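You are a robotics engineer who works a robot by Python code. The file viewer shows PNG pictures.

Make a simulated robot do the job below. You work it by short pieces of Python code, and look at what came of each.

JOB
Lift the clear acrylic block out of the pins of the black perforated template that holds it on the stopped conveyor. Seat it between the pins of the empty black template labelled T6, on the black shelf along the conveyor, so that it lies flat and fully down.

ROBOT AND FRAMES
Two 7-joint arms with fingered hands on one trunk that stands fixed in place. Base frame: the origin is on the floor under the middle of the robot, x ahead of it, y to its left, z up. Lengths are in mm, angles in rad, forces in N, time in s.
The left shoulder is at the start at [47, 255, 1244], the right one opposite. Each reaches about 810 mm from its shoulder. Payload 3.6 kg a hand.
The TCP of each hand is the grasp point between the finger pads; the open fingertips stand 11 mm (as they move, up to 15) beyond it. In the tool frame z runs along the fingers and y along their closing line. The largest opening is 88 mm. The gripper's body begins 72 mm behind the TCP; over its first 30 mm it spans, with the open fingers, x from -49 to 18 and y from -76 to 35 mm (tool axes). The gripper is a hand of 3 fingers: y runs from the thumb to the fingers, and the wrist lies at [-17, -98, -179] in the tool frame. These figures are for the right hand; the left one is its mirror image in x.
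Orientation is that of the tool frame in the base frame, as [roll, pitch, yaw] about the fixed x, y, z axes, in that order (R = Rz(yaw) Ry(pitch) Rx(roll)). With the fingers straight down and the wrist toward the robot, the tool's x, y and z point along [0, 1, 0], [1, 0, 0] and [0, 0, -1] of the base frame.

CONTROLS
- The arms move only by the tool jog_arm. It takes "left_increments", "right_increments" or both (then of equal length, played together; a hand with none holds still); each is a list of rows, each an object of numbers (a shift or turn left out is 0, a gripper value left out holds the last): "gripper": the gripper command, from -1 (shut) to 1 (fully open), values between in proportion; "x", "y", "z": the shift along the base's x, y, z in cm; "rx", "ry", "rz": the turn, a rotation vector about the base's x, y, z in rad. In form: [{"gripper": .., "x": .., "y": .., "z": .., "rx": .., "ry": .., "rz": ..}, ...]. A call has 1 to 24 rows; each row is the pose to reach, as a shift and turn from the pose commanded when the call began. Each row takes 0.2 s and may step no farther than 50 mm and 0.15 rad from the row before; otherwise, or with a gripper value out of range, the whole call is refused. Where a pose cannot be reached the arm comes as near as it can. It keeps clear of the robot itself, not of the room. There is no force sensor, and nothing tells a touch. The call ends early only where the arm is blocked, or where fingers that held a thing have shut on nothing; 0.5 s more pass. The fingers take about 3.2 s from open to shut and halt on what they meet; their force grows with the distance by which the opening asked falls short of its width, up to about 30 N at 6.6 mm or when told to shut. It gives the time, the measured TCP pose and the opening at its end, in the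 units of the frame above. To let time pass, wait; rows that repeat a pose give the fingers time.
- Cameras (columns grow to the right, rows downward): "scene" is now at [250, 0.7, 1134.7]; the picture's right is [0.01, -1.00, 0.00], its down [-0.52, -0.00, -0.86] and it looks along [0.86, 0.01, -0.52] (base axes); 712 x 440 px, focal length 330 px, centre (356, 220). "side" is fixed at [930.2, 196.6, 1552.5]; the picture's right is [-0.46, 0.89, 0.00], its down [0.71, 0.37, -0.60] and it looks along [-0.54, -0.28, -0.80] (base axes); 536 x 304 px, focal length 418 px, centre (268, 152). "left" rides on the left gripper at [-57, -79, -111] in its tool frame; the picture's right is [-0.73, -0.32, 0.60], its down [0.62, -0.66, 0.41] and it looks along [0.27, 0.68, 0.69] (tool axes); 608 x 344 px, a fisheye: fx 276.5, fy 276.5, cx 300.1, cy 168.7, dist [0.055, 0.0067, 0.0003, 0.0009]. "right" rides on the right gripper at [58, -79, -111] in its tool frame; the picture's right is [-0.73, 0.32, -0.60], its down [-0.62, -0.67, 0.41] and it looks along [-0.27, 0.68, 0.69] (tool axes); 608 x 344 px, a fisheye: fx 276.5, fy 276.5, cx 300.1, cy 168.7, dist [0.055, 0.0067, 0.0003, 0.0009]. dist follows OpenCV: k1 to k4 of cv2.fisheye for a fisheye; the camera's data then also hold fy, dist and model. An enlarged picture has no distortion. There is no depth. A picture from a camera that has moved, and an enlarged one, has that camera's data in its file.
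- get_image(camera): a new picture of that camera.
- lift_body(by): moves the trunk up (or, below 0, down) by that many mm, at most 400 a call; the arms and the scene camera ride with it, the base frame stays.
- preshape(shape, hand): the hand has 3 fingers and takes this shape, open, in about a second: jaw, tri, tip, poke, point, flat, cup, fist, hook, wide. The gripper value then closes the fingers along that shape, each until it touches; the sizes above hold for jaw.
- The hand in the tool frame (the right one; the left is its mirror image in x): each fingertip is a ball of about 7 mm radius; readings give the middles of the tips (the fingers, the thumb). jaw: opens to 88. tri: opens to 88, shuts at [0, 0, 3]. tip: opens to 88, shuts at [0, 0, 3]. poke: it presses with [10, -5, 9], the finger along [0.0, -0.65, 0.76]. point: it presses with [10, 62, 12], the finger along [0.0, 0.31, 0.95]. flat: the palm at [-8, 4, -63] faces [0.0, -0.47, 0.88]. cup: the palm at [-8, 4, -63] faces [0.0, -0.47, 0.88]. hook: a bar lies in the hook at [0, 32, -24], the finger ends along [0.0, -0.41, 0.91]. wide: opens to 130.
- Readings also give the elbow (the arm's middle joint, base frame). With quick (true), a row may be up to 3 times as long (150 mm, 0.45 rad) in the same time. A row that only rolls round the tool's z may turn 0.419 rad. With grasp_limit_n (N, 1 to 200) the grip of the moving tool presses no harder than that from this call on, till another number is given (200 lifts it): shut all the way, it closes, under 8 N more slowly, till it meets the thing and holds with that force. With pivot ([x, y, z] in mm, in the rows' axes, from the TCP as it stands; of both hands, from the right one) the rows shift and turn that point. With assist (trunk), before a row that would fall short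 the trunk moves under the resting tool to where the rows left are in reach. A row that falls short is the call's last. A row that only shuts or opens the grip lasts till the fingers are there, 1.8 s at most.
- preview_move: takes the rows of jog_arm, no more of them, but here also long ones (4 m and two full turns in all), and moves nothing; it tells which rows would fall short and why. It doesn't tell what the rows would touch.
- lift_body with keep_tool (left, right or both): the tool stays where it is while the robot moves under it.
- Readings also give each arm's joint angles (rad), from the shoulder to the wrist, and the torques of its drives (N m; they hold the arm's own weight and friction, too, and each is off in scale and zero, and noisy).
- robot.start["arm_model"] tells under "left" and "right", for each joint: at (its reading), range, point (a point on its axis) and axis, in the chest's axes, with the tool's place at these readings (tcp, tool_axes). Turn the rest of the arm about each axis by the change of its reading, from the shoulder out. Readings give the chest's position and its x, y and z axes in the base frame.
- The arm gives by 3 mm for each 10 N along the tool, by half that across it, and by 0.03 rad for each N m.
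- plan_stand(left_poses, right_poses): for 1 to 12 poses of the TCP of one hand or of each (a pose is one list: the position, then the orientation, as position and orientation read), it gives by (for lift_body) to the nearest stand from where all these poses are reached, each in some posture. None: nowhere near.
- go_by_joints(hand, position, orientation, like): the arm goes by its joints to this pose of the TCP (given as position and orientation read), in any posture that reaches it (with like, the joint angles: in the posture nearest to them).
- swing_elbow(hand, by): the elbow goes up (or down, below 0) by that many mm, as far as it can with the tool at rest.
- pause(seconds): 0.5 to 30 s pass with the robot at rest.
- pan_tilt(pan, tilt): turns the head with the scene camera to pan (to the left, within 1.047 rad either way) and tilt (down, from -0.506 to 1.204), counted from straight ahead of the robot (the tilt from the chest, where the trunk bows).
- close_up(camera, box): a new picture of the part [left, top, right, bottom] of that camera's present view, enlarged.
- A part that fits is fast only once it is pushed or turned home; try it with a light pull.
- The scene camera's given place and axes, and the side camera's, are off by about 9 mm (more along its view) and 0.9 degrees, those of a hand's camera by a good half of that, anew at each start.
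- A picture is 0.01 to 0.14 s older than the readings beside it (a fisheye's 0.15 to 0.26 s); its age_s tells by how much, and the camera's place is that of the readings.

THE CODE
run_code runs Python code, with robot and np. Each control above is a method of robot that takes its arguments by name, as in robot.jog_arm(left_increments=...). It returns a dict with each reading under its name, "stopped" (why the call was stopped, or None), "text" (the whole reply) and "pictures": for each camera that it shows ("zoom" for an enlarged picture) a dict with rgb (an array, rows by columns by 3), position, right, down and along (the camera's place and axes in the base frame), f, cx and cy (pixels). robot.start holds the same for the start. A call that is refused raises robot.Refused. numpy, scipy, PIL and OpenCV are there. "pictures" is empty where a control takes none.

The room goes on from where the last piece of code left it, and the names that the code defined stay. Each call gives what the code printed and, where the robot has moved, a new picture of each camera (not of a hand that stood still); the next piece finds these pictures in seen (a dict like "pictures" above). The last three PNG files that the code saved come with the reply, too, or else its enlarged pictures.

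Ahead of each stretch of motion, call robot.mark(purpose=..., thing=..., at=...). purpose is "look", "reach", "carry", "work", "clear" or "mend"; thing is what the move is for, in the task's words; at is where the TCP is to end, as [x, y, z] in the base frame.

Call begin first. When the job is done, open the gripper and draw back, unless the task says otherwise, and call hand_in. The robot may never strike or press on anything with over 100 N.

Request:
begin()

```text
The code runs in /workdir/runs/start0.
clock: 0.0
left_position: [470.8, 248.9, 1136.0]
left_orientation: [-3.139, 0.0, 1.571]
left_gripper_width: 87.8
left_shape: jaw
left_fingertips: [[-9.9, 51.0, 3.0], [9.7, 50.5, 2.9], [-0.6, -50.7, 1.4]]
left_joint angles: [0.972, 0.653, -0.426, 2.178, 0.785, -2.014, 0.75]
left_joint torques: [10.97, 2.7, 3.64, 1.04, -0.3, 0.34, 0.01]
left_elbow: [260.1, 433.3, 1106.5]
right_position: [533.2, -230.2, 1107.7]
right_orientation: [3.141, 0.001, 1.572]
right_gripper_width: 87.7
right_shape: jaw
right_fingertips: [[9.7, 50.9, 3.2], [-9.8, 51.9, 3.0], [-0.1, -50.9, 1.2]]
right_joint angles: [0.969, 0.508, -0.469, 1.943, 0.595, -1.89, 0.611]
right_joint torques: [13.95, 1.99, 4.36, 2.09, -0.14, 0.36, 0.07]
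right_elbow: [281.8, -391.7, 1088.9]
trunk travel left (down, up): [-387.0, 370.0]
chest position: [31.1, 0.5, 1244.6]
chest axes: [[0.9973, -0.0004, -0.0735], [0.0004, 1.0, -0.0001], [0.0735, 0.0001, 0.9973]]
head pan, tilt: [0.007, 0.541]
at 0 s; pictures: scene, right, left, side
```

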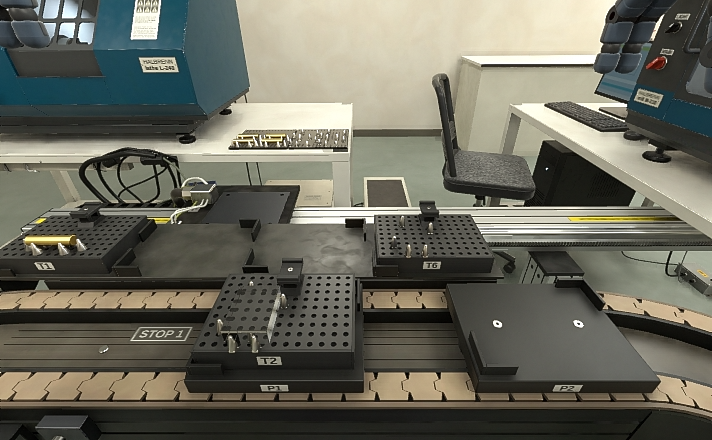

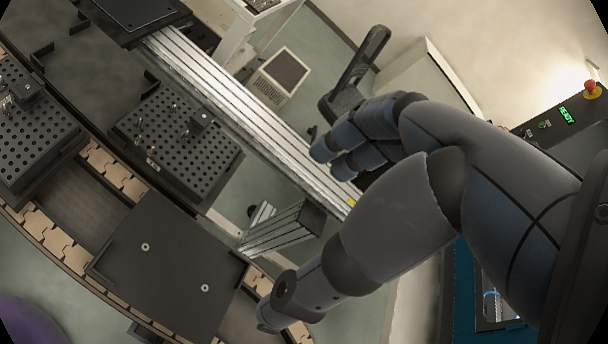

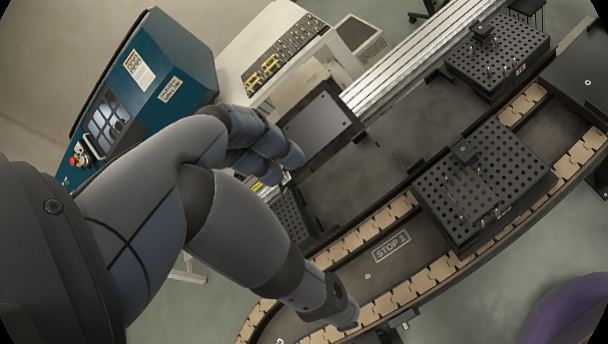

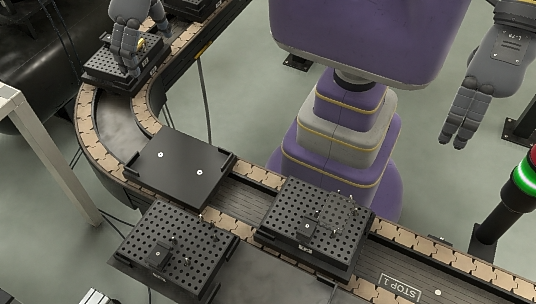

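```python
import numpy as np, cv2, json
from PIL import Image
print(robot.start.keys())
for k,v in robot.start['pictures'].items():
    print(k,{a:(b if a!='rgb' else b.shape) for a,b in v.items()})
print(robot.start['arm_model'])
Z={}
def cu(name,cam,box):
    r=robot.close_up(camera=cam,box=box)
    p=r['pictures']['zoom']; Z[name]=p
    Image.fromarray(p['rgb']).save(name+'.png')
    print(name,{a:(b if a!='rgb' else b.shape) for a,b in p.items()})
    return p
cu('s_T2','scene',[195,255,325,375])
cu('s_T6','scene',[365,190,505,290])
cu('d_T2','side',[275,170,385,260])
```

```text
dict_keys(['stopped', 'text', 'clock', 'left_position', 'left_orientation', 'left_gripper_width', 'left_shape', 'left_fingertips', 'left_joint angles', 'left_joint torques', 'left_elbow', 'right_position', 'right_orientation', 'right_gripper_width', 'right_shape', 'right_fingertips', 'right_joint angles', 'right_joint torques', 'right_elbow', 'trunk travel left (down, up)', 'chest position', 'chest axes', 'head pan, tilt', 'pictures', 'arm_model'])
scene {'position': array([2.5000e+02, 7.0000e-01, 1.1347e+03]), 'right': array([ 6.5e-03, -1.0e+00,  1.0e-04]), 'down': array([-0.5173, -0.0035, -0.8558]), 'along': array([ 0.8558,  0.0055, -0.5173]), 'f': 330.3, 'cx': 356.0, 'cy': 220.0, 'age_s': 0.097, 'rgb': (440, 712, 3)}
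right {'position': array([ 453.6, -172.9, 1218.2]), 'right': array([ 0.3189, -0.7344,  0.5992]), 'down': array([-0.6672, -0.6229, -0.4086]), 'along': array([ 0.6732, -0.2695, -0.6886]), 'f': 276.5, 'cx': 300.1, 'cy': 168.7, 'fy': 276.5, 'dist': array([0.055 , 0.0067, 0.0003, 0.0009]), 'model': 'fisheye', 'age_s': 0.219, 'rgb': (344, 608, 3)}
left {'position': array([ 391.4,  191.4, 1248. ]), 'right': array([-0.3197, -0.7343, -0.5987]), 'down': array([-0.6665,  0.6235, -0.4088]), 'along': array([ 0.6735,  0.2683, -0.6888]), 'f': 276.5, 'cx': 300.1, 'cy': 168.7, 'fy': 276.5, 'dist': array([0.055 , 0.0067, 0.0003, 0.0009]), 'model': 'fisheye', 'age_s': 0.182, 'rgb': (344, 608, 3)}
side {'position': array([ 930.2,  196.6, 1552.5]), 'right': array([-0.4585,  0.8887,  0.    ]), 'down': array([ 0.7089,  0.3657, -0.6031]), 'along': array([-0.536 , -0.2765, -0.7976]), 'f': 417.6, 'cx': 268.0, 'cy': 152.0, 'age_s': 0.109, 'rgb': (304, 536, 3)}
{'left': {'at': [0.97285, 0.65206, -0.42586, 2.17817, 0.7854, -2.01376, 0.74979], 'range': [[-1.15192, 2.96706], [-0.40143, 2.56563], [-2.56563, 2.56563], [0.03491, 2.51327], [-2.86234, 2.86234], [-2.00713, 2.00713], [-3.00197, 3.00197]], 'point': [[16.0, 186.4, 0.7], [16.0, 254.5, 0.7], [77.7, 311.3, -41.0], [242.4, 434.2, -120.4], [289.8, 386.5, -50.9], [331.6, 265.9, 97.5], [367.9, 265.9, 56.2]], 'axis': [[0.0, -1.0, -0.0001], [0.5604, -0.0001, 0.8282], [-0.6583, -0.6068, 0.4453], [0.2262, -0.7238, -0.6519], [-0.2137, 0.616, -0.7582], [-0.5121, -0.7316, -0.4501], [-0.66, -0.0001, 0.7513]], 'slides': [False, False, False, False, False, False, False], 'tcp': [442.6, 249.2, -73.6], 'tool_axes': [[0.0001, 1.0, 0.0003], [0.9972, -0.0002, 0.075], [0.075, 0.0003, -0.9972]]}, 'right': {'at': [0.96883, 0.50859, -0.46932, 1.94203, 0.59551, -1.89089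, 0.61104], 'range': [[-1.15192, 2.96706], [-0.40143, 2.56563], [-2.56563, 2.56563], [0.03491, 2.51327], [-2.86234, 2.86234], [-2.00713, 2.00713], [-3.00197, 3.00197]], 'point': [[16.0, -186.7, 0.6], [16.0, -254.8, 0.6], [83.6, -300.3, -45.5], [261.1, -395.1, -135.2], [322.6, -354.0, -73.0], [396.3, -247.3, 73.8], [432.6, -247.3, 32.5]], 'axis': [[0.0, -1.0, -0.0001], [-0.5637, 0.0001, -0.826], [0.7215, -0.4868, -0.4924], [-0.1037, -0.7791, 0.6183], [0.3762, 0.5447, 0.7495], [0.4306, -0.8191, 0.3791], [0.6604, -0.0003, -0.7509]], 'slides': [False, False, False, False, False, False, False], 'tcp': [507.4, -230.6, -97.3], 'tool_axes': [[0.0003, 1.0, -0.0002], [0.9971, -0.0003, 0.0755], [0.0755, -0.0002, -0.9971]]}}
s_T2 {'position': array([2.5000e+02, 7.0000e-01, 1.1347e+03]), 'right': array([ 6.5e-03, -1.0e+00,  1.0e-04]), 'down': array([-0.5173, -0.0035, -0.8558]), 'along': array([ 0.8558,  0.0055, -0.5173]), 'f': 1211.2, 'cx': 708.0, 'cy': -128.3, 'age_s': 0.097, 'rgb': (440, 712, 3)}
s_T6 {'position': array([2.5000e+02, 7.0000e-01, 1.1347e+03]), 'right': array([ 6.5e-03, -1.0e+00,  1.0e-04]), 'down': array([-0.5173, -0.0035, -0.8558]), 'along': array([ 0.8558,  0.0055, -0.5173]), 'f': 1453.4, 'cx': 8.4, 'cy': 132.0, 'age_s': 0.097, 'rgb': (440, 712, 3)}
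d_T2 {'position': array([ 930.2,  196.6, 1552.5]), 'right': array([-0.4585,  0.8887,  0.    ]), 'down': array([ 0.7089,  0.3657, -0.6031]), 'along': array([-0.536 , -0.2765, -0.7976]), 'f': 1410.6, 'cx': 58.6, 'cy': -60.8, 'age_s': 0.109, 'rgb': (304, 536, 3)}
at 0 s; pictures: s_T2.png, s_T6.png, d_T2.png
```

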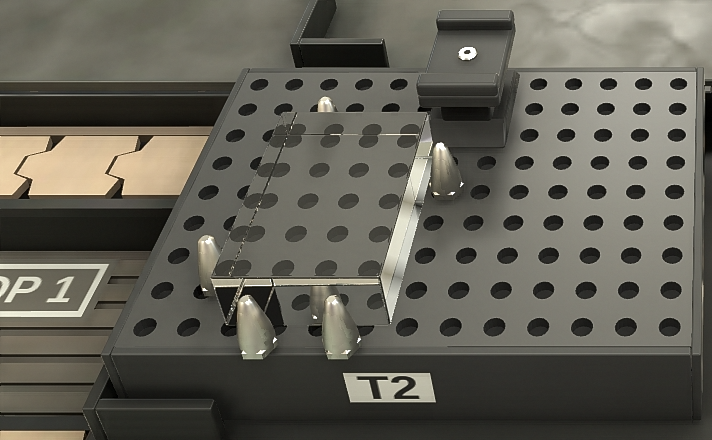

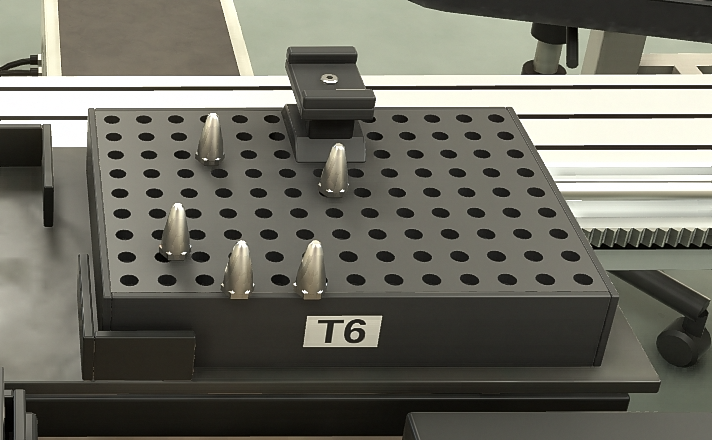

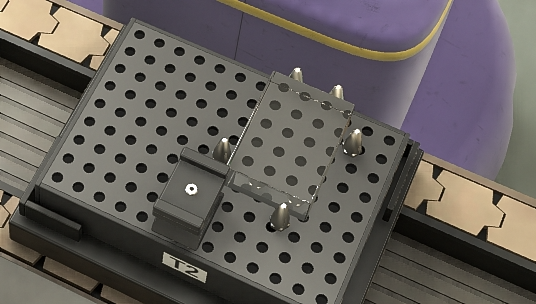

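```python
cu('d_T6','side',[115,195,245,300])
cu('r_T6','right',[105,80,255,210])
cu('l_T2','left',[410,115,560,250])
```

```text
d_T6 {'position': array([ 930.2,  196.6, 1552.5]), 'right': array([-0.4585,  0.8887,  0.    ]), 'down': array([ 0.7089,  0.3657, -0.6031]), 'along': array([-0.536 , -0.2765, -0.7976]), 'f': 1209.1, 'cx': 522.8, 'cy': -124.5, 'age_s': 0.109, 'rgb': (304, 536, 3)}
r_T6 {'position': array([ 453.6, -172.9, 1218.2]), 'right': array([ 0.3189, -0.7344,  0.5992]), 'down': array([-0.6672, -0.6229, -0.4086]), 'along': array([ 0.6732, -0.2695, -0.6886]), 'f': 889.5, 'cx': 754.4, 'cy': 397.6, 'age_s': 0.219, 'rgb': (608, 608, 3)}
l_T2 {'position': array([ 391.4,  191.4, 1248. ]), 'right': array([-0.3197, -0.7343, -0.5987]), 'down': array([-0.6665,  0.6235, -0.4088]), 'along': array([ 0.6735,  0.2683, -0.6888]), 'f': 694.3, 'cx': -289.0, 'cy': 254.5, 'age_s': 0.182, 'rgb': (608, 608, 3)}
at 0 s; pictures: d_T6.png, r_T6.png, l_T2.png
```

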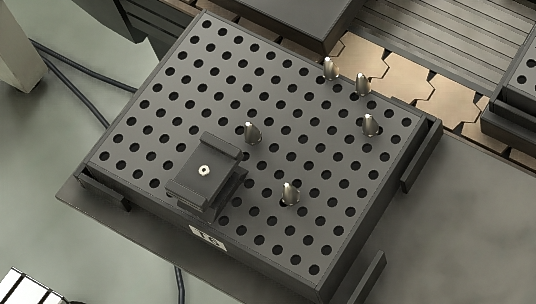

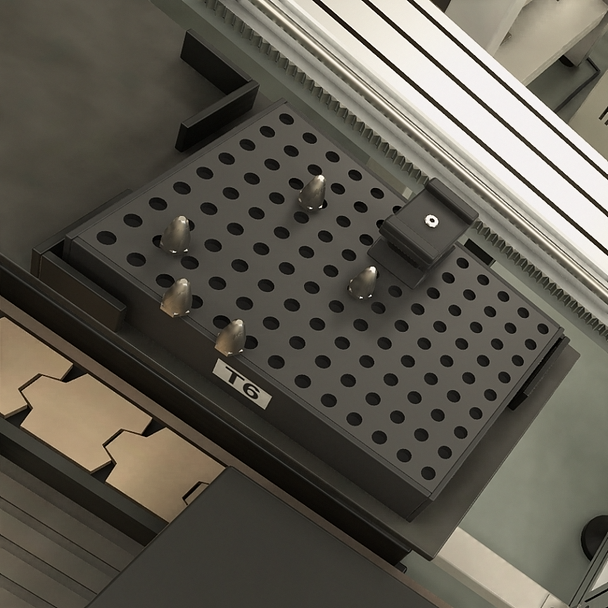

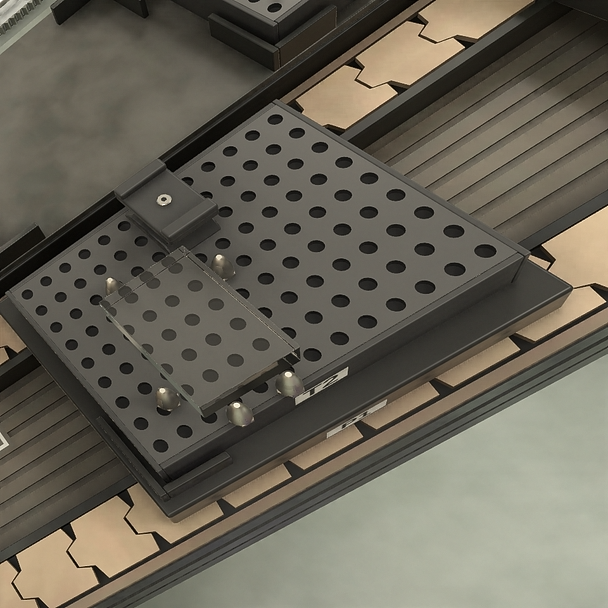

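```python
cu('r_T2','right',[0,50,110,215])
cu('l_T6','left',[440,5,560,105])
cu('s_T2b','scene',[180,255,370,385])
```

```text
r_T2 {'position': array([ 453.6, -172.9, 1218.2]), 'right': array([ 0.3189, -0.7344,  0.5992]), 'down': array([-0.6672, -0.6229, -0.4086]), 'along': array([ 0.6732, -0.2695, -0.6886]), 'f': 631.8, 'cx': 1111.1, 'cy': 443.5, 'age_s': 0.219, 'rgb': (608, 608, 3)}
l_T6 {'position': array([ 391.4,  191.4, 1248. ]), 'right': array([-0.3197, -0.7343, -0.5987]), 'down': array([-0.6665,  0.6235, -0.4088]), 'along': array([ 0.6735,  0.2683, -0.6888]), 'f': 686.6, 'cx': -380.2, 'cy': 701.5, 'age_s': 0.182, 'rgb': (608, 608, 3)}
s_T2b {'position': array([2.5000e+02, 7.0000e-01, 1.1347e+03]), 'right': array([ 6.5e-03, -1.0e+00,  1.0e-04]), 'down': array([-0.5173, -0.0035, -0.8558]), 'along': array([ 0.8558,  0.0055, -0.5173]), 'f': 1118.0, 'cx': 630.2, 'cy': -118.5, 'age_s': 0.097, 'rgb': (440, 712, 3)}
at 0 s; pictures: r_T2.png, l_T6.png, s_T2b.png
```

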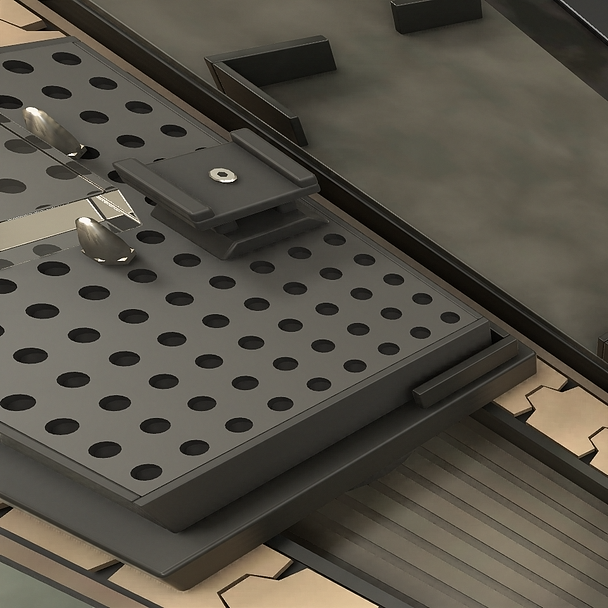

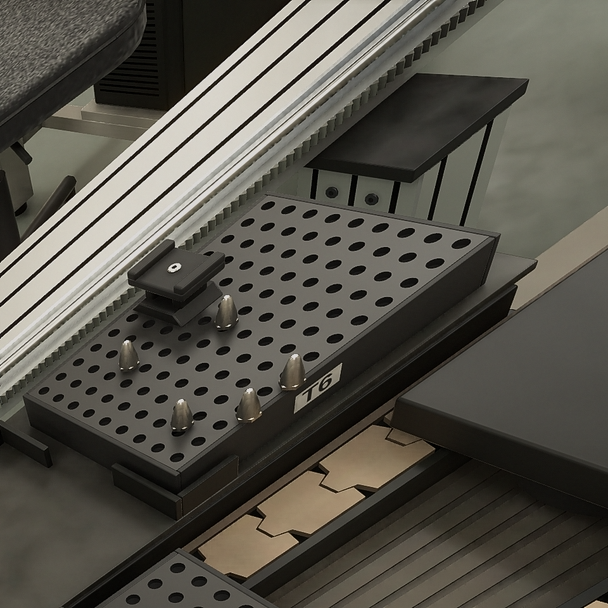

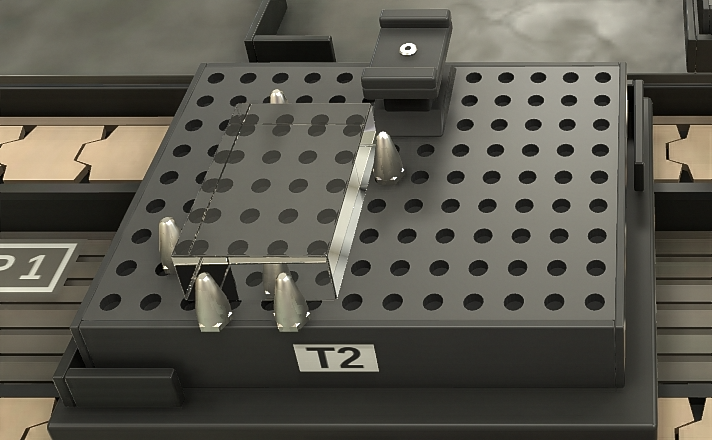

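```python
from scipy import ndimage as ndi
from scipy.optimize import least_squares
from scipy.spatial.transform import Rotation as Rot
seeds={
's_T2b':[((0,0),(110,301)),((0,12),(594,301)),((8,0),(215,77)),((8,12),(603,77))],
's_T6':[((0,0),(128,280)),((0,12),(582,279)),((8,0),(112,119)),((8,12),(495,118))],
'd_T2':[((0,12),(138,35)),((0,0),(391,140)),((8,12),(56,181)),((8,1),(300,288))],
'd_T6':[((0,12),(207,24)),((0,0),(405,122)),((8,12),(104,157)),((8,0),(314,270))],
'r_T6':[((0,0),(106,238)),((0,12),(428,473)),((8,0),(286,119)),((8,12),(543,328))],
'l_T2':[((0,0),(160,446)),((0,12),(484,251)),((8,0),(27,295)),((8,12),(275,119))],
'l_T6':[((0,0),(177,457)),((0,12),(461,243)),((8,0),(43,391)),((8,12),(268,205))],
'r_T2':[((0,12),(146,471)),((8,12),(449,318)),((0,10),(61,426)),((8,8),(334,239))],
}
def holes(p,seed,thr=0.75,maxerr=1.2):
    g=cv2.cvtColor(p['rgb'],cv2.COLOR_RGB2GRAY).astype(np.float32)
    src=np.array([s[0] for s in seed],np.float32);dst=np.array([s[1] for s in seed],np.float32)
    H,_=cv2.findHomography(src,dst)
    for it in range(3):
        out={}
        N=41
        for i in range(9):
            for j in range(13):
                u=np.linspace(-.5,.5,N)
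                I,J=np.meshgrid(i+u,j+u,indexing='ij')
                P=cv2.perspectiveTransform(np.stack([I,J],-1).reshape(-1,1,2),H).reshape(N,N,2).astype(np.float32)
                c=P[8:-8,8:-8]
                if c[...,0].min()<0 or c[...,1].min()<0 or c[...,0].max()>g.shape[1]-1 or c[...,1].max()>g.shape[0]-1: continue
                w=cv2.remap(g,P[...,0],P[...,1],cv2.INTER_LINEAR,borderMode=cv2.BORDER_REPLICATE)
                rr=np.hypot(I-i,J-j)
                bg=np.median(w[(rr>.38)&(rr<.5)]);fg=np.median(w[rr<.15])
                if fg>thr*bg: continue
                m=w<(0.6*bg+0.4*fg)
                lab,n=ndi.label(m);l=lab[N//2,N//2]
                if l==0: continue
                m=ndi.binary_fill_holes(lab==l)
                r=np.sqrt(m.sum()/np.pi)/(N-1)
                ci,cj=I[m].mean(),J[m].mean()
                rm=np.hypot(I[m]-ci,J[m]-cj).max()
                if r<.2 or r>.33 or rm>r*1.22: continue
                out[(i,j)]=cv2.perspectiveTransform(np.array([[[ci,cj]]]),H)[0,0]
        ks=list(out)
        H,inl=cv2.findHomography(np.array(ks,np.float32),np.array([out[k] for k in ks],np.float32),cv2.RANSAC,maxerr)
    out={k:out[k] for k,f in zip(ks,inl.ravel()) if f}
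    ks=list(out)
    e=cv2.perspectiveTransform(np.array(ks,np.float64)[:,None],H)[:,0]-np.array([out[k] for k in ks])
    return out,H,np.sqrt((e**2).mean())
HO={};HH={}
for n,s in seeds.items():
    HO[n],HH[n],e=holes(Z[n],s)
    print(n,len(HO[n]),e)
def Rc(p): 
    M=np.array([p['right'],p['down'],p['along']]).T
    U,S,V=np.linalg.svd(M);return U@V
def proj(p,X,d=np.zeros(6)):
    R=Rc(p)@Rot.from_rotvec(d[3:]).as_matrix()
    c=p['position']+Rc(p)@d[:3]
    Y=(np.atleast_2d(X)-c)@R
    return np.stack([p['f']*Y[:,0]/Y[:,2]+p['cx']-.5,p['f']*Y[:,1]/Y[:,2]+p['cy']-.5],-1)
def grid(t,pitch,ij,h=0):
    ij=np.atleast_2d(np.array(ij,float))
    c,s=np.cos(t[3]),np.sin(t[3])
    a=ij[:,0]*pitch;b=-ij[:,1]*pitch
    return np.stack([t[0]+c*a-s*b,t[1]+s*a+c*b,t[2]+h+0*a],-1)
cams='sdrl'
def unpack(x):
    return {'T2':x[0:4],'T6':x[4:8]},x[8],{c:x[9+6*k:15+6*k] for k,c in enumerate(cams)}
def res(x):
    T,pitch,D=unpack(x);r=[]
    for n in HO:
        ks=[k for k in HO[n] if not (n[2:4]=='T2' and k[1]<=6 and k[0]<=7 and k[1]>=1)]
        r.append(((proj(Z[n],grid(T[n[2:4]],pitch,ks),D[n[0]])-np.array([HO[n][k] for k in ks]))/0.5).ravel())
    for c in cams:
        f=1 if c in 'sd' else .55
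        r.append(D[c][:3]/(np.array([4.5,4.5,7])*f));r.append(D[c][3:]/(0.009*f))
    return np.concatenate(r)
x0=np.r_[520,130,850,0,700,-30,850,0,12.5,np.zeros(24)]
sol=least_squares(res,x0,x_scale='jac')
T,pitch,D=unpack(sol.x)
np.set_printoptions(precision=4,suppress=True,linewidth=150)
print(T,pitch,D,np.sqrt((sol.fun**2).mean()))
print(np.sqrt(np.diag(np.linalg.inv(sol.jac.T@sol.jac)))[:9])
```

```text
s_T2b 70 0.06315437586013185
s_T6 96 0.0640433763032729
d_T2 80 0.10171997703165549
d_T6 95 0.0470553832442185
r_T6 99 0.06841238534066284
l_T2 74 0.08007214091363003
l_T6 94 0.060728359067589305
r_T2 52 0.049266846542500055
{'T2': array([489.2938, 179.4853, 826.0709,  -0.0069]), 'T6': array([656.9442, -36.2884, 820.9389,  -0.0017])} 13.438863826296831 {'s': array([-4.5813, -8.2373, -4.6098, -0.0259,  0.0036,  0.0072]), 'd': array([ 4.5895, -6.4422,  4.8377, -0.0088, -0.0108,  0.006 ]), 'r': array([-0.8849,  5.8472,  9.6046, -0.0013, -0.0127, -0.0051]), 'l': array([-4.1961, -1.6321,  2.2851, -0.0081,  0.0157,  0.0031])} 1.495977793603676
[1.9796 1.898  3.3951 0.0028 2.4563 1.6985 3.4256 0.0028 0.0914]
at 0 s; pictures: none, as the robot has not moved
```

```python
def keys(n): return [k for k in HO[n] if not (n[2:4]=='T2' and k[1]<=6 and k[0]<=7 and k[1]>=1)]
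for n in HO:
    ks=keys(n)
    e=proj(Z[n],grid(T[n[2:4]],pitch,ks),D[n[0]])-np.array([HO[n][k] for k in ks])
    print(n,e.mean(0),e.std(0))
# per view PnP
for n in HO:
    ks=keys(n);p=Z[n]
    def rr(d): return (proj(p,grid(T[n[2:4]],pitch,ks),d)-np.array([HO[n][k] for k in ks])).ravel()
    s=least_squares(rr,np.zeros(6),x_scale='jac')
    print(n,s.x,np.sqrt((s.fun**2).mean()))
```

```text
s_T2b [0.093  0.1047] [0.4555 0.8229]
s_T6 [-0.0673 -0.0412] [0.5547 0.0976]
d_T2 [ 0.0358 -0.1143] [0.4808 0.8445]
d_T6 [-0.048   0.0957] [0.7197 0.6653]
r_T6 [0.0734 0.2332] [0.9372 0.4797]
l_T2 [0.1697 0.0862] [1.1354 0.5039]
l_T6 [-0.0907 -0.036 ] [0.6062 0.1241]
r_T2 [-0.2599 -0.3337] [1.883  0.7456]
s_T2b [ -1.0664 -11.1397  -2.5151  -0.0343  -0.0033   0.0126] 0.32732903457401336
s_T6 [-7.0335 -8.9108 -5.4399 -0.0269  0.0074  0.0071] 0.20082811432673797
d_T2 [ 19.2334 -24.7009   1.3723  -0.029   -0.0269   0.0192] 0.17925792322675513
d_T6 [27.9407  5.7118 20.4971  0.0002 -0.0416  0.0192] 0.18554968391942578
r_T6 [ 5.9891  1.1462  8.7548 -0.0109 -0.025  -0.0105] 0.3090260811221633
l_T2 [-16.2025  -3.5295  11.8304  -0.0139   0.0485   0.0029] 0.5684454179389724
l_T6 [-5.806  -1.0912  8.5018 -0.0044  0.0242  0.0028] 0.2183938381181293
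r_T2 [-4.8536 11.6116 19.2616  0.0064 -0.0256  0.0077] 0.22178289687602404
at 0 s; pictures: none, as the robot has not moved
```

```python
def grid(t,pitch,ij,h=0):
    ij=np.atleast_2d(np.array(ij,float))
    c,s=np.cos(t[3]),np.sin(t[3])
    a=ij[:,0]*pitch[0];b=-ij[:,1]*pitch[1]
    return np.stack([t[0]+c*a-s*b,t[1]+s*a+c*b,t[2]+h+0*a],-1)
def unpack(x):
    return {'T2':x[0:4],'T6':x[4:8]},x[8:10],{c:x[10+6*k:16+6*k] for k,c in enumerate(cams)}
def res(x):
    T,pitch,D=unpack(x);r=[]
    for n in HO:
        ks=keys(n)
        r.append(((proj(Z[n],grid(T[n[2:4]],pitch,ks),D[n[0]])-np.array([HO[n][k] for k in ks]))/0.3).ravel())
    for c in cams:
        f=1 if c in 'sd' else .55
        r.append(D[c][:3]/(np.array([4.5,4.5,7])*f));r.append(D[c][3:]/(0.009*f))
    return np.concatenate(r)
x0=np.r_[490,180,826,0,657,-36,821,0,13.4,13.4,np.zeros(24)]
sol=least_squares(res,x0,x_scale='jac')
T,pitch,D=unpack(sol.x)
print(T,pitch,D,np.sqrt((sol.fun**2).mean()))
print(np.sqrt(np.diag(np.linalg.inv(sol.jac.T@sol.jac)))[:10])
for n in HO:
    ks=keys(n)
    e=proj(Z[n],grid(T[n[2:4]],pitch,ks),D[n[0]])-np.array([HO[n][k] for k in ks])
    print(n,e.mean(0),e.std(0))
```

```text
{'T2': array([489.9384, 179.0036, 830.802 ,  -0.0018]), 'T6': array([658.8386, -34.8916, 826.7865,  -0.0018])} [13.6559 13.3303] {'s': array([-4.1406, -6.5023, -4.0251, -0.0115,  0.0001,  0.0074]), 'd': array([-4.2223,  2.2416, -1.1271,  0.003 , -0.0012,  0.0017]), 'r': array([-4.2812,  4.1615,  3.9611,  0.0066,  0.0024, -0.0038]), 'l': array([-2.283 , -2.7336, -4.4294, -0.0048, -0.0006,  0.0012])} 0.22417827870814433
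[1.9653 1.8887 3.3498 0.0028 2.4449 1.6913 3.3731 0.0028 0.0925 0.0903]
s_T2b [ 0.0064 -0.0001] [0.0547 0.0358]
s_T6 [-0.0038  0.0003] [0.0815 0.0445]
d_T2 [ 0.0008 -0.0016] [0.0601 0.0388]
d_T6 [-0.0007  0.0011] [0.0473 0.0485]
r_T6 [ 0.0007 -0.0005] [0.0722 0.0584]
l_T2 [-0.0051  0.0039] [0.0391 0.027 ]
l_T6 [ 0.0037 -0.0026] [0.0579 0.066 ]
r_T2 [-0.0024  0.0001] [0.0616 0.0391]
at 0 s; pictures: none, as the robot has not moved
```

```python
cu('s_B','scene',[205,275,300,358])
cu('d_B','side',[308,185,365,240])
cu('l_B','left',[432,165,510,235])
```

```text
s_B {'position': array([ 250. ,    0.7, 1134.7]), 'right': array([ 0.0065, -1.    ,  0.0001]), 'down': array([-0.5173, -0.0035, -0.8558]), 'along': array([ 0.8558,  0.0055, -0.5173]), 'f': 1751.1, 'cx': 904.7, 'cy': -291.6, 'age_s': 0.097, 'rgb': (440, 712, 3)}
d_B {'position': array([ 930.2,  196.6, 1552.5]), 'right': array([-0.4585,  0.8887,  0.    ]), 'down': array([ 0.7089,  0.3657, -0.6031]), 'along': array([-0.536 , -0.2765, -0.7976]), 'f': 2308.3, 'cx': -110.6, 'cy': -182.4, 'age_s': 0.109, 'rgb': (304, 536, 3)}
l_B {'position': array([ 391.4,  191.4, 1248. ]), 'right': array([-0.3197, -0.7343, -0.5987]), 'down': array([-0.6665,  0.6235, -0.4088]), 'along': array([ 0.6735,  0.2683, -0.6888]), 'f': 1469.6, 'cx': -748.7, 'cy': 101.3, 'age_s': 0.182, 'rgb': (608, 608, 3)}
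at 0 s; pictures: s_B.png, d_B.png, l_B.png
```

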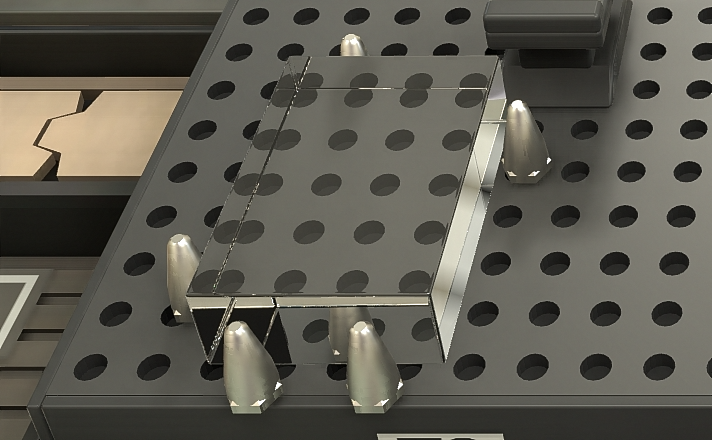

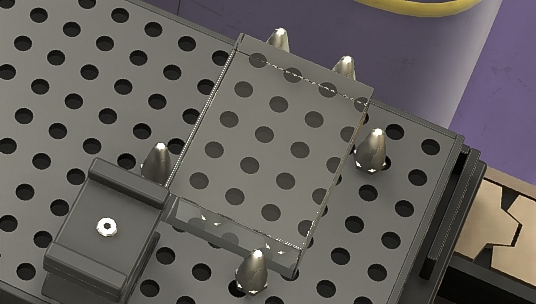

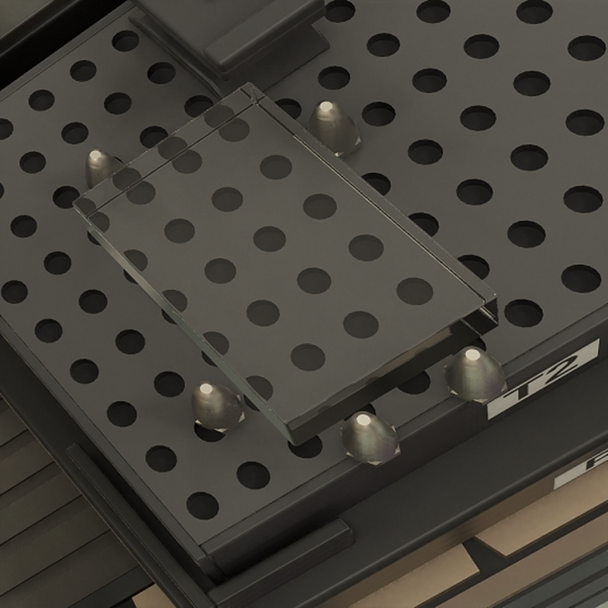

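```python
cu('s_P','scene',[380,198,450,272])
cu('d_P','side',[160,210,230,270])
cu('r_P','right',[122,95,200,165])
```

```text
s_P {'position': array([ 250. ,    0.7, 1134.7]), 'right': array([ 0.0065, -1.    ,  0.0001]), 'down': array([-0.5173, -0.0035, -0.8558]), 'along': array([ 0.8558,  0.0055, -0.5173]), 'f': 1964.0, 'cx': 5.2, 'cy': 130.8, 'age_s': 0.097, 'rgb': (440, 712, 3)}
d_P {'position': array([ 930.2,  196.6, 1552.5]), 'right': array([-0.4585,  0.8887,  0.    ]), 'down': array([ 0.7089,  0.3657, -0.6031]), 'along': array([-0.536 , -0.2765, -0.7976]), 'f': 2115.9, 'cx': 637.9, 'cy': -293.9, 'age_s': 0.109, 'rgb': (304, 536, 3)}
r_P {'position': array([ 453.6, -172.9, 1218.2]), 'right': array([ 0.3189, -0.7344,  0.5992]), 'down': array([-0.6672, -0.6229, -0.4086]), 'along': array([ 0.6732, -0.2695, -0.6886]), 'f': 1645.5, 'cx': 1226.1, 'cy': 568.9, 'age_s': 0.219, 'rgb': (608, 608, 3)}
at 0 s; pictures: s_P.png, d_P.png, r_P.png
```

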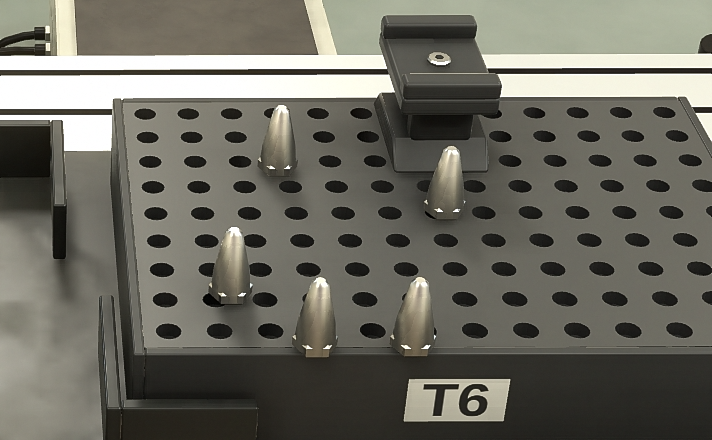

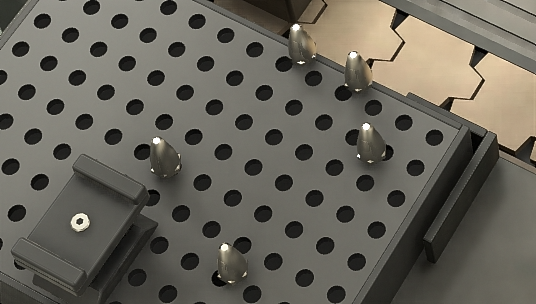

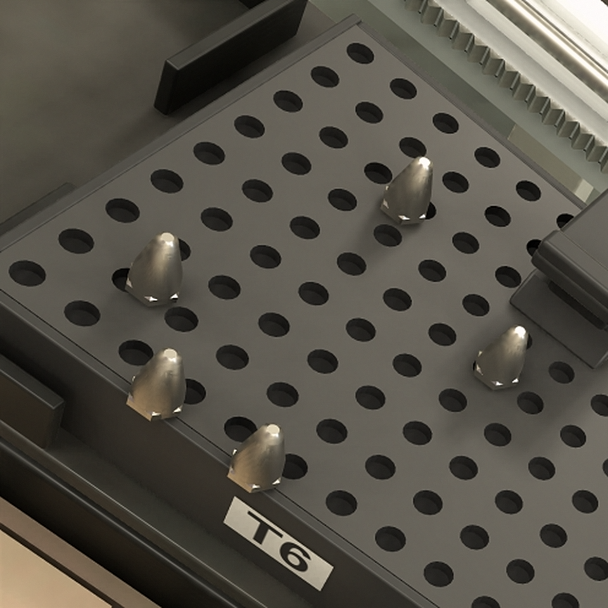

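```python
def tri(obs,x0=(550,100,850)):
    def rr(X): return np.concatenate([proj(Z[n],X,D[n[0]])[0]-np.array(uv) for n,uv in obs])
    s=least_squares(rr,np.array(x0,float));return s.x,np.abs(s.fun).max()
def loc(t,X):
    c,s=np.cos(t[3]),np.sin(t[3]);d=X-t[:3]
    return np.array([c*d[0]+s*d[1],-s*d[0]+c*d[1],d[2]])
P2={'nearL':[('s_B',(236,325)),('d_B',(348,59)),('l_B',(362,420))],
'nearR':[('s_B',(361,325)),('d_B',(281,31)),('l_B',(473,354))],
'left':[('s_B',(178,238)),('d_B',(378,132)),('l_B',(206,388))],
'right':[('s_B',(517,103)),('d_B',(161,146)),('l_B',(326,106))],
'far':[('s_B',(351,37)),('d_B',(257,253)),('l_B',(95,155))]}
P6={'nearL':[('s_P',(320,281)),('d_P',(353,54)),('r_P',(170,353))],
'nearR':[('s_P',(420,281)),('d_P',(296,27)),('r_P',(273,429))],
'left':[('s_P',(234,230)),('d_P',(366,126)),('r_P',(167,237))],
'right':[('s_P',(452,149)),('d_P',(156,141)),('r_P',(520,330))],
'far':[('s_P',(282,108)),('d_P',(225,246)),('r_P',(424,160))]}
B={'nl':[('s_B',(187,295)),('d_B',(374,89)),('l_B',(284,424))],
'nr':[('s_B',(431,294)),('d_B',(241,33)),('l_B',(496,295))],
'fl':[('s_B',(288,57)),('d_B',(304,250)),('l_B',(73,203))],
'fr':[('s_B',(499,56)),('d_B',(167,192)),('l_B',(250,81))],
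'nlb':[('s_B',(209,364)),('l_B',(295,447))],
'nrb':[('s_B',(446,364)),('l_B',(498,325))]}
M={}
for nm,dd,t in [('P2',P2,'T2'),('P6',P6,'T6'),('B',B,'T2')]:
    for k,o in dd.items():
        X,e=tri(o);M[nm,k]=X;print(nm,k,X.round(2),loc(T[t],X).round(2),round(e,2))
for nm,o,t in [('screw2',[('s_T2',(467,53)),('d_B',(106,227)),('l_T2',(164,200))],'T2'),('screw6',[('s_P',(439,58)),('d_P',(80,222)),('r_T6',(431,220))],'T6'),
 ('h2_nl',[('s_T2',(419,73)),('d_B',(168,189))],'T2'),('h6_nl',[('s_P',(402,74)),('d_P',(148,187)),('r_T6',(381,220))],'T6'),('h6_nr',[('s_P',(499,73)),('d_P',(81,154)),('r_T6',(424,259))],'T6')]:
    X,e=tri(o);print(nm,X.round(2),loc(T[t],X).round(2),round(e,2))
```

```text
P2 nearL [483.31 141.87 852.1 ] [ -6.57 -37.14  21.29] 1.38
P2 nearR [483.12 116.51 852.26] [ -6.71 -62.51  21.46] 1.0
P2 left [505.83 161.38 851.98] [ 15.92 -17.6   21.17] 0.53
P2 right [545.11  96.91 852.18] [ 55.31 -82.    21.37] 0.59
P2 far [567.75 141.55 851.96] [ 77.88 -37.32  21.16] 0.74
P6 nearL [651.85 -71.98 848.04] [ -6.92 -37.1   21.25] 0.7
P6 nearR [651.9  -97.21 847.84] [ -6.83 -62.33  21.06] 0.52
P6 left [674.45 -52.39 848.03] [ 15.65 -17.47  21.25] 0.39
P6 right [ 714.09 -117.    847.82] [ 55.4  -82.01  21.04] 0.68
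P6 far [736.3  -72.09 848.25] [ 77.53 -37.06  21.47] 1.2
B nl [490.69 154.27 852.22] [  0.79 -24.73  21.42] 1.15
B nr [490.65 104.28 852.36] [  0.84 -74.72  21.56] 1.41
B fl [560.02 154.28 852.83] [ 70.12 -24.6   22.03] 2.28
B fr [560.52 104.28 852.36] [ 70.71 -74.6   21.56] 4.42
B nlb [490.66 154.26 830.56] [  0.77 -24.74  -0.24] 0.57
B nrb [490.68 104.23 830.33] [  0.87 -74.78  -0.47] 0.87
screw2 [584.78  93.77 857.98] [ 94.99 -85.07  27.18] 0.7
screw6 [ 753.65 -120.    854.34] [ 94.96 -84.94  27.55] 0.56
h2_nl [566.3  106.9  864.95] [ 76.49 -71.97  34.15] 1.53
h6_nl [ 733.1  -104.95  859.76] [ 74.38 -69.93  32.97] 4.9
h6_nr [ 733.02 -132.27  859.86] [ 74.35 -97.25  33.07] 8.23
at 0 s; pictures: none, as the robot has not moved
```

```python
pick=[530,129.3,846];place=[699,-84.7,842]
oR=[np.pi,0,np.pi];oL=[np.pi,0,0]
print(Rot.from_euler('xyz',oR).as_matrix().round(2))
def up(p,h): return [p[0],p[1],p[2]+h]
for nm,o in (('right',oR),('left',oL)):
    for ps in ([pick,up(pick,70)],[place,up(place,70)],[pick,up(pick,70),place,up(place,70)]):
        try:
            r=robot.plan_stand(**{nm+'_poses':[list(p)+o for p in ps]});print(nm,len(ps),r['text'])
        except robot.Refused as e: print('ref',e)
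cu('d_handL','side',[420,20,536,160])
cu('d_handR','side',[85,0,175,90])
cu('r_hand','right',[240,80,470,344])
```

```text
[[-1.  0.  0.]
 [ 0.  1.  0.]
 [ 0.  0. -1.]]
right 2 by: -300.0
right 2 by: None
right 4 by: None
left 2 by: -100.0
left 2 by: None
left 4 by: None
d_handL {'position': array([ 930.2,  196.6, 1552.5]), 'right': array([-0.4585,  0.8887,  0.    ]), 'down': array([ 0.7089,  0.3657, -0.6031]), 'along': array([-0.536 , -0.2765, -0.7976]), 'f': 906.8, 'cx': -45.9, 'cy': 286.6, 'age_s': 0.109, 'rgb': (304, 536, 3)}
d_handR {'position': array([ 930.2,  196.6, 1552.5]), 'right': array([-0.4585,  0.8887,  0.    ]), 'down': array([ 0.7089,  0.3657, -0.6031]), 'along': array([-0.536 , -0.2765, -0.7976]), 'f': 1410.6, 'cx': 734.1, 'cy': 513.4, 'age_s': 0.109, 'rgb': (304, 536, 3)}
r_hand {'position': array([ 453.6, -172.9, 1218.2]), 'right': array([ 0.3189, -0.7344,  0.5992]), 'down': array([-0.6672, -0.6229, -0.4086]), 'along': array([ 0.6732, -0.2695, -0.6886]), 'f': 514.5, 'cx': 165.4, 'cy': 190.4, 'age_s': 0.219, 'rgb': (608, 608, 3)}
at 0 s; pictures: scene, side, d_handL.png, d_handR.png, r_hand.png
```

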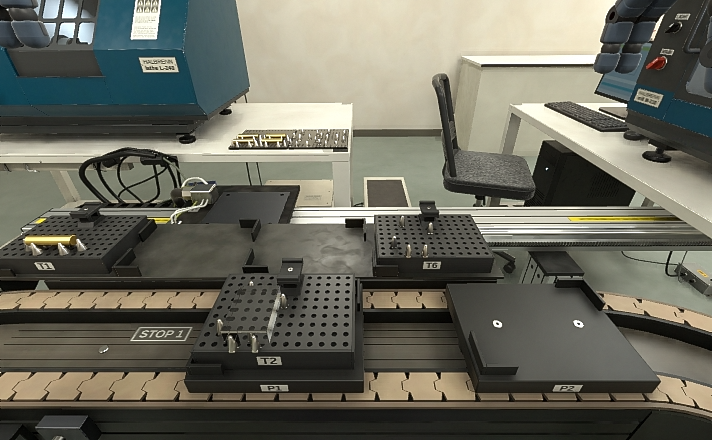

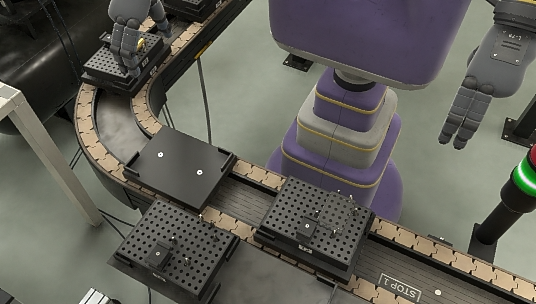

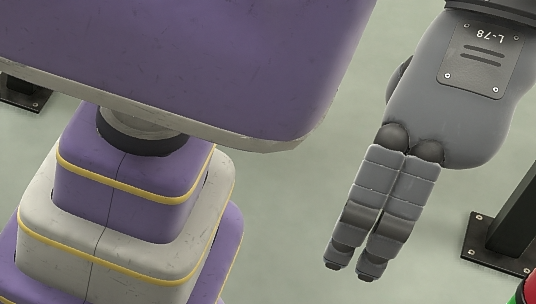

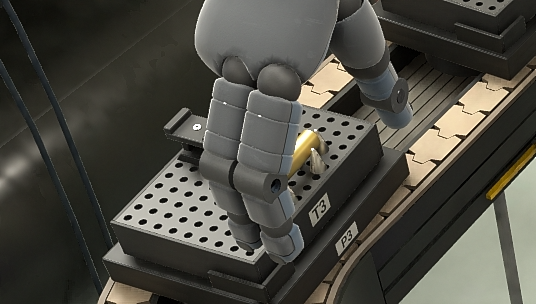

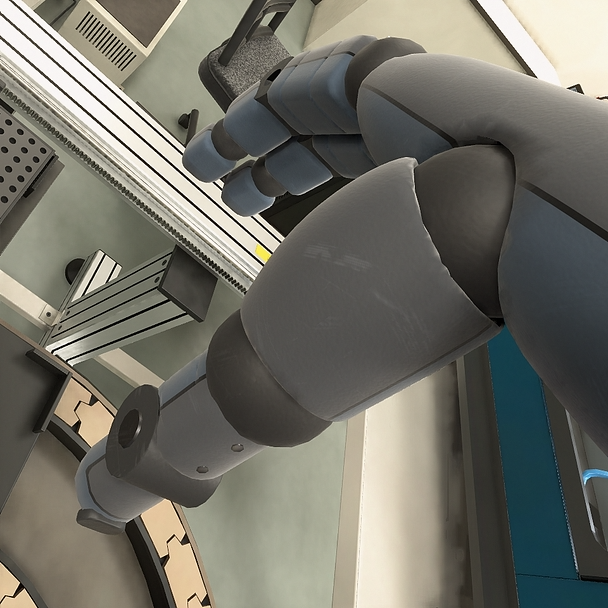

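```python
def ori(hand,tilt,roll=0,yaw=0):
    R0=Rot.from_euler('xyz',oR if hand=='right' else oL)
    return Rot.from_rotvec([0,0,np.radians(yaw)])*Rot.from_rotvec([0,-np.radians(tilt),0])*Rot.from_rotvec([np.radians(roll),0,0])*R0
def ps_(hand,pts,R):
    o=list(R.as_euler('xyz'))
    try: return robot.plan_stand(**{hand+'_poses':[list(map(float,p))+o for p in pts]})['by']
    except robot.Refused as e: return str(e)
print(ori('right',20).as_matrix().round(2))
for hand in ('right','left'):
    for tilt in (5,10,15,20,25,30,40):
        R=ori(hand,tilt)
        print(hand,tilt,ps_(hand,[pick,up(pick,50)],R),ps_(hand,[place,up(place,50)],R),ps_(hand,[pick,up(pick,50),place,up(place,50)],R))
```

```text
[[-0.94  0.    0.34]
 [ 0.    1.    0.  ]
 [-0.34  0.   -0.94]]
right 5 -300.0 -300.0 -300.0
right 10 -300.0 -300.0 -300.0
right 15 -200.0 -300.0 -300.0
right 20 -200.0 -300.0 -300.0
right 25 -200.0 -300.0 -300.0
right 30 -200.0 -300.0 -300.0
right 40 -100.0 -300.0 -300.0
left 5 -100.0 None None
left 10 -100.0 None None
left 15 -100.0 None None
left 20 -100.0 -300.0 -300.0
left 25 0.0 -300.0 -300.0
left 30 0.0 -300.0 -300.0
left 40 0.0 -300.0 -300.0
at 0 s; pictures: scene, side
```

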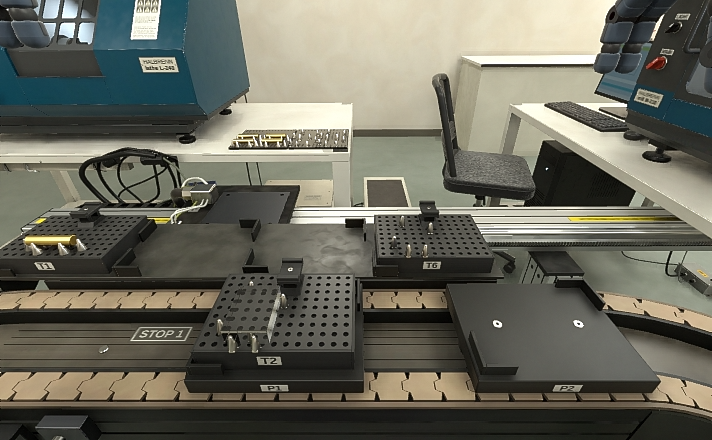

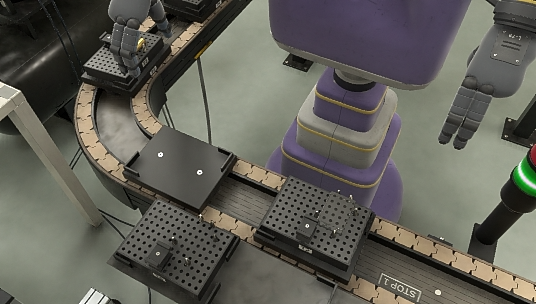

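```python
cu('d_tower','side',[400,100,536,304])
cu('l_low','left',[200,220,460,344])
cu('s_low','scene',[0,280,260,440])
def ray(p,uv,d=np.zeros(6)):
    R=Rc(p)@Rot.from_rotvec(d[3:]).as_matrix();c=p['position']+Rc(p)@d[:3]
    v=R@np.array([(uv[0]+.5-p['cx'])/p['f'],(uv[1]+.5-p['cy'])/p['f'],1]);return c,v
def onz(p,uv,z,d=np.zeros(6)):
    c,v=ray(p,uv,d);return c+v*(z-c[2])/v[2]
S0=robot.start['pictures'];Z['s_0']=S0['scene'];Z['d_0']=S0['side']
print('screw conv',tri([('s_0',(103,349)),('d_0',(438,292))]))
print('P2 screw',tri([('s_0',(497,323)),('d_0',(199,172))]))
for z in (0,400,700,780,900,1000): print(z,onz(S0['side'],(480,245),z,D['d']),onz(S0['side'],(530,165),z,D['d']))
```

```text
d_tower {'position': array([ 930.2,  196.6, 1552.5]), 'right': array([-0.4585,  0.8887,  0.    ]), 'down': array([ 0.7089,  0.3657, -0.6031]), 'along': array([-0.536 , -0.2765, -0.7976]), 'f': 622.3, 'cx': 136.6, 'cy': 77.5, 'age_s': 0.109, 'rgb': (304, 536, 3)}
l_low {'position': array([ 391.4,  191.4, 1248. ]), 'right': array([-0.3197, -0.7343, -0.5987]), 'down': array([-0.6665,  0.6235, -0.4088]), 'along': array([ 0.6735,  0.2683, -0.6888]), 'f': 526.9, 'cx': 223.9, 'cy': 43.8, 'age_s': 0.182, 'rgb': (608, 608, 3)}
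s_low {'position': array([ 250. ,    0.7, 1134.7]), 'right': array([ 0.0065, -1.    ,  0.0001]), 'down': array([-0.5173, -0.0035, -0.8558]), 'along': array([ 0.8558,  0.0055, -0.5173]), 'f': 904.6, 'cx': 974.9, 'cy': -162.5, 'age_s': 0.097, 'rgb': (440, 712, 3)}
screw conv (array([544.4075, 359.3892, 749.3401]), np.float64(0.21189461998125125))
P2 screw (array([ 544.6503, -176.4562,  800.1714]), np.float64(0.020115979871150103))
0 [-84.4633 618.5632   0.    ] [-590.8595  748.7558    0.    ]
400 [178.104  509.1376 400.    ] [-197.7816  605.7764  400.    ]
700 [375.0296 427.0685 700.    ] [ 97.0268 498.5419 700.    ]
780 [427.5431 405.1833 780.    ] [175.6424 469.9461 780.    ]
900 [506.3133 372.3557 900.    ] [293.5658 427.0523 900.    ]
1000 [ 571.9551  344.9993 1000.    ] [ 391.8353  391.3074 1000.    ]
at 0 s; pictures: d_tower.png, l_low.png, s_low.png
```

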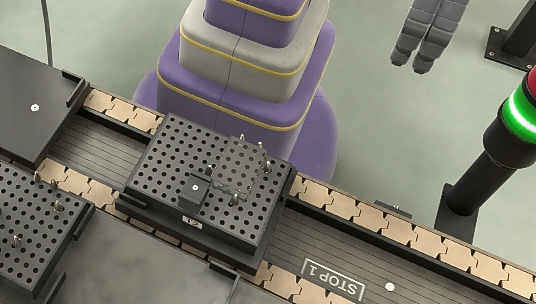

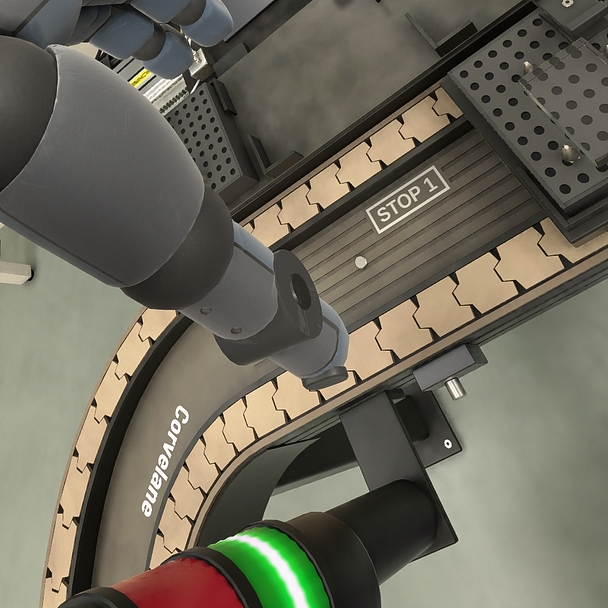

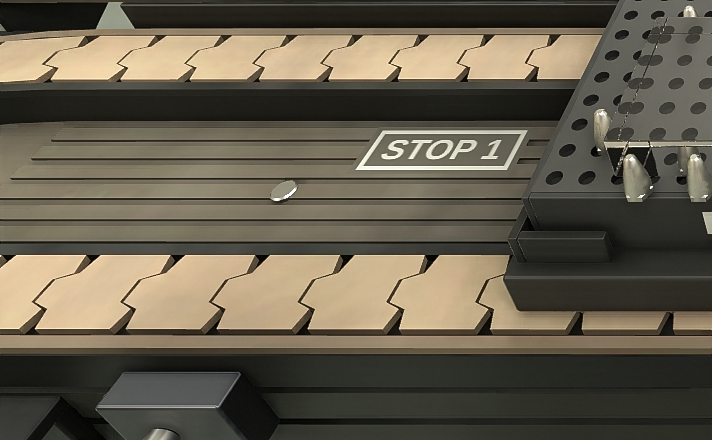

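```python
cu('l_tw','left',[120,250,330,344])
cu('d_tw','side',[470,110,536,270])
cu('r_low','right',[100,240,400,344])
print('base',tri([('l_low',(410,513)),('d_tower',(458,200))]))
print('plate corner',tri([('l_low',(457,541)),('d_tower',(446,183))]))
```

```text
l_tw {'position': array([ 391.4,  191.4, 1248. ]), 'right': array([-0.3197, -0.7343, -0.5987]), 'down': array([-0.6665,  0.6235, -0.4088]), 'along': array([ 0.6735,  0.2683, -0.6888]), 'f': 626.6, 'cx': 531.1, 'cy': -49.5, 'age_s': 0.182, 'rgb': (608, 608, 3)}
d_tw {'position': array([ 930.2,  196.6, 1552.5]), 'right': array([-0.4585,  0.8887,  0.    ]), 'down': array([ 0.7089,  0.3657, -0.6031]), 'along': array([-0.536 , -0.2765, -0.7976]), 'f': 793.5, 'cx': 26.8, 'cy': 79.8, 'age_s': 0.109, 'rgb': (304, 536, 3)}
r_low {'position': array([ 453.6, -172.9, 1218.2]), 'right': array([ 0.3189, -0.7344,  0.5992]), 'down': array([-0.6672, -0.6229, -0.4086]), 'along': array([ 0.6732, -0.2695, -0.6886]), 'f': 433.7, 'cx': 423.8, 'cy': 60.6, 'age_s': 0.219, 'rgb': (608, 608, 3)}
base (array([375.1032, 417.889 , 745.3674]), np.float64(0.9899858743540335))
plate corner (array([350.8771, 397.2377, 736.7757]), np.float64(1.1209797152931742))
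at 0 s; pictures: l_tw.png, d_tw.png, r_low.png
```

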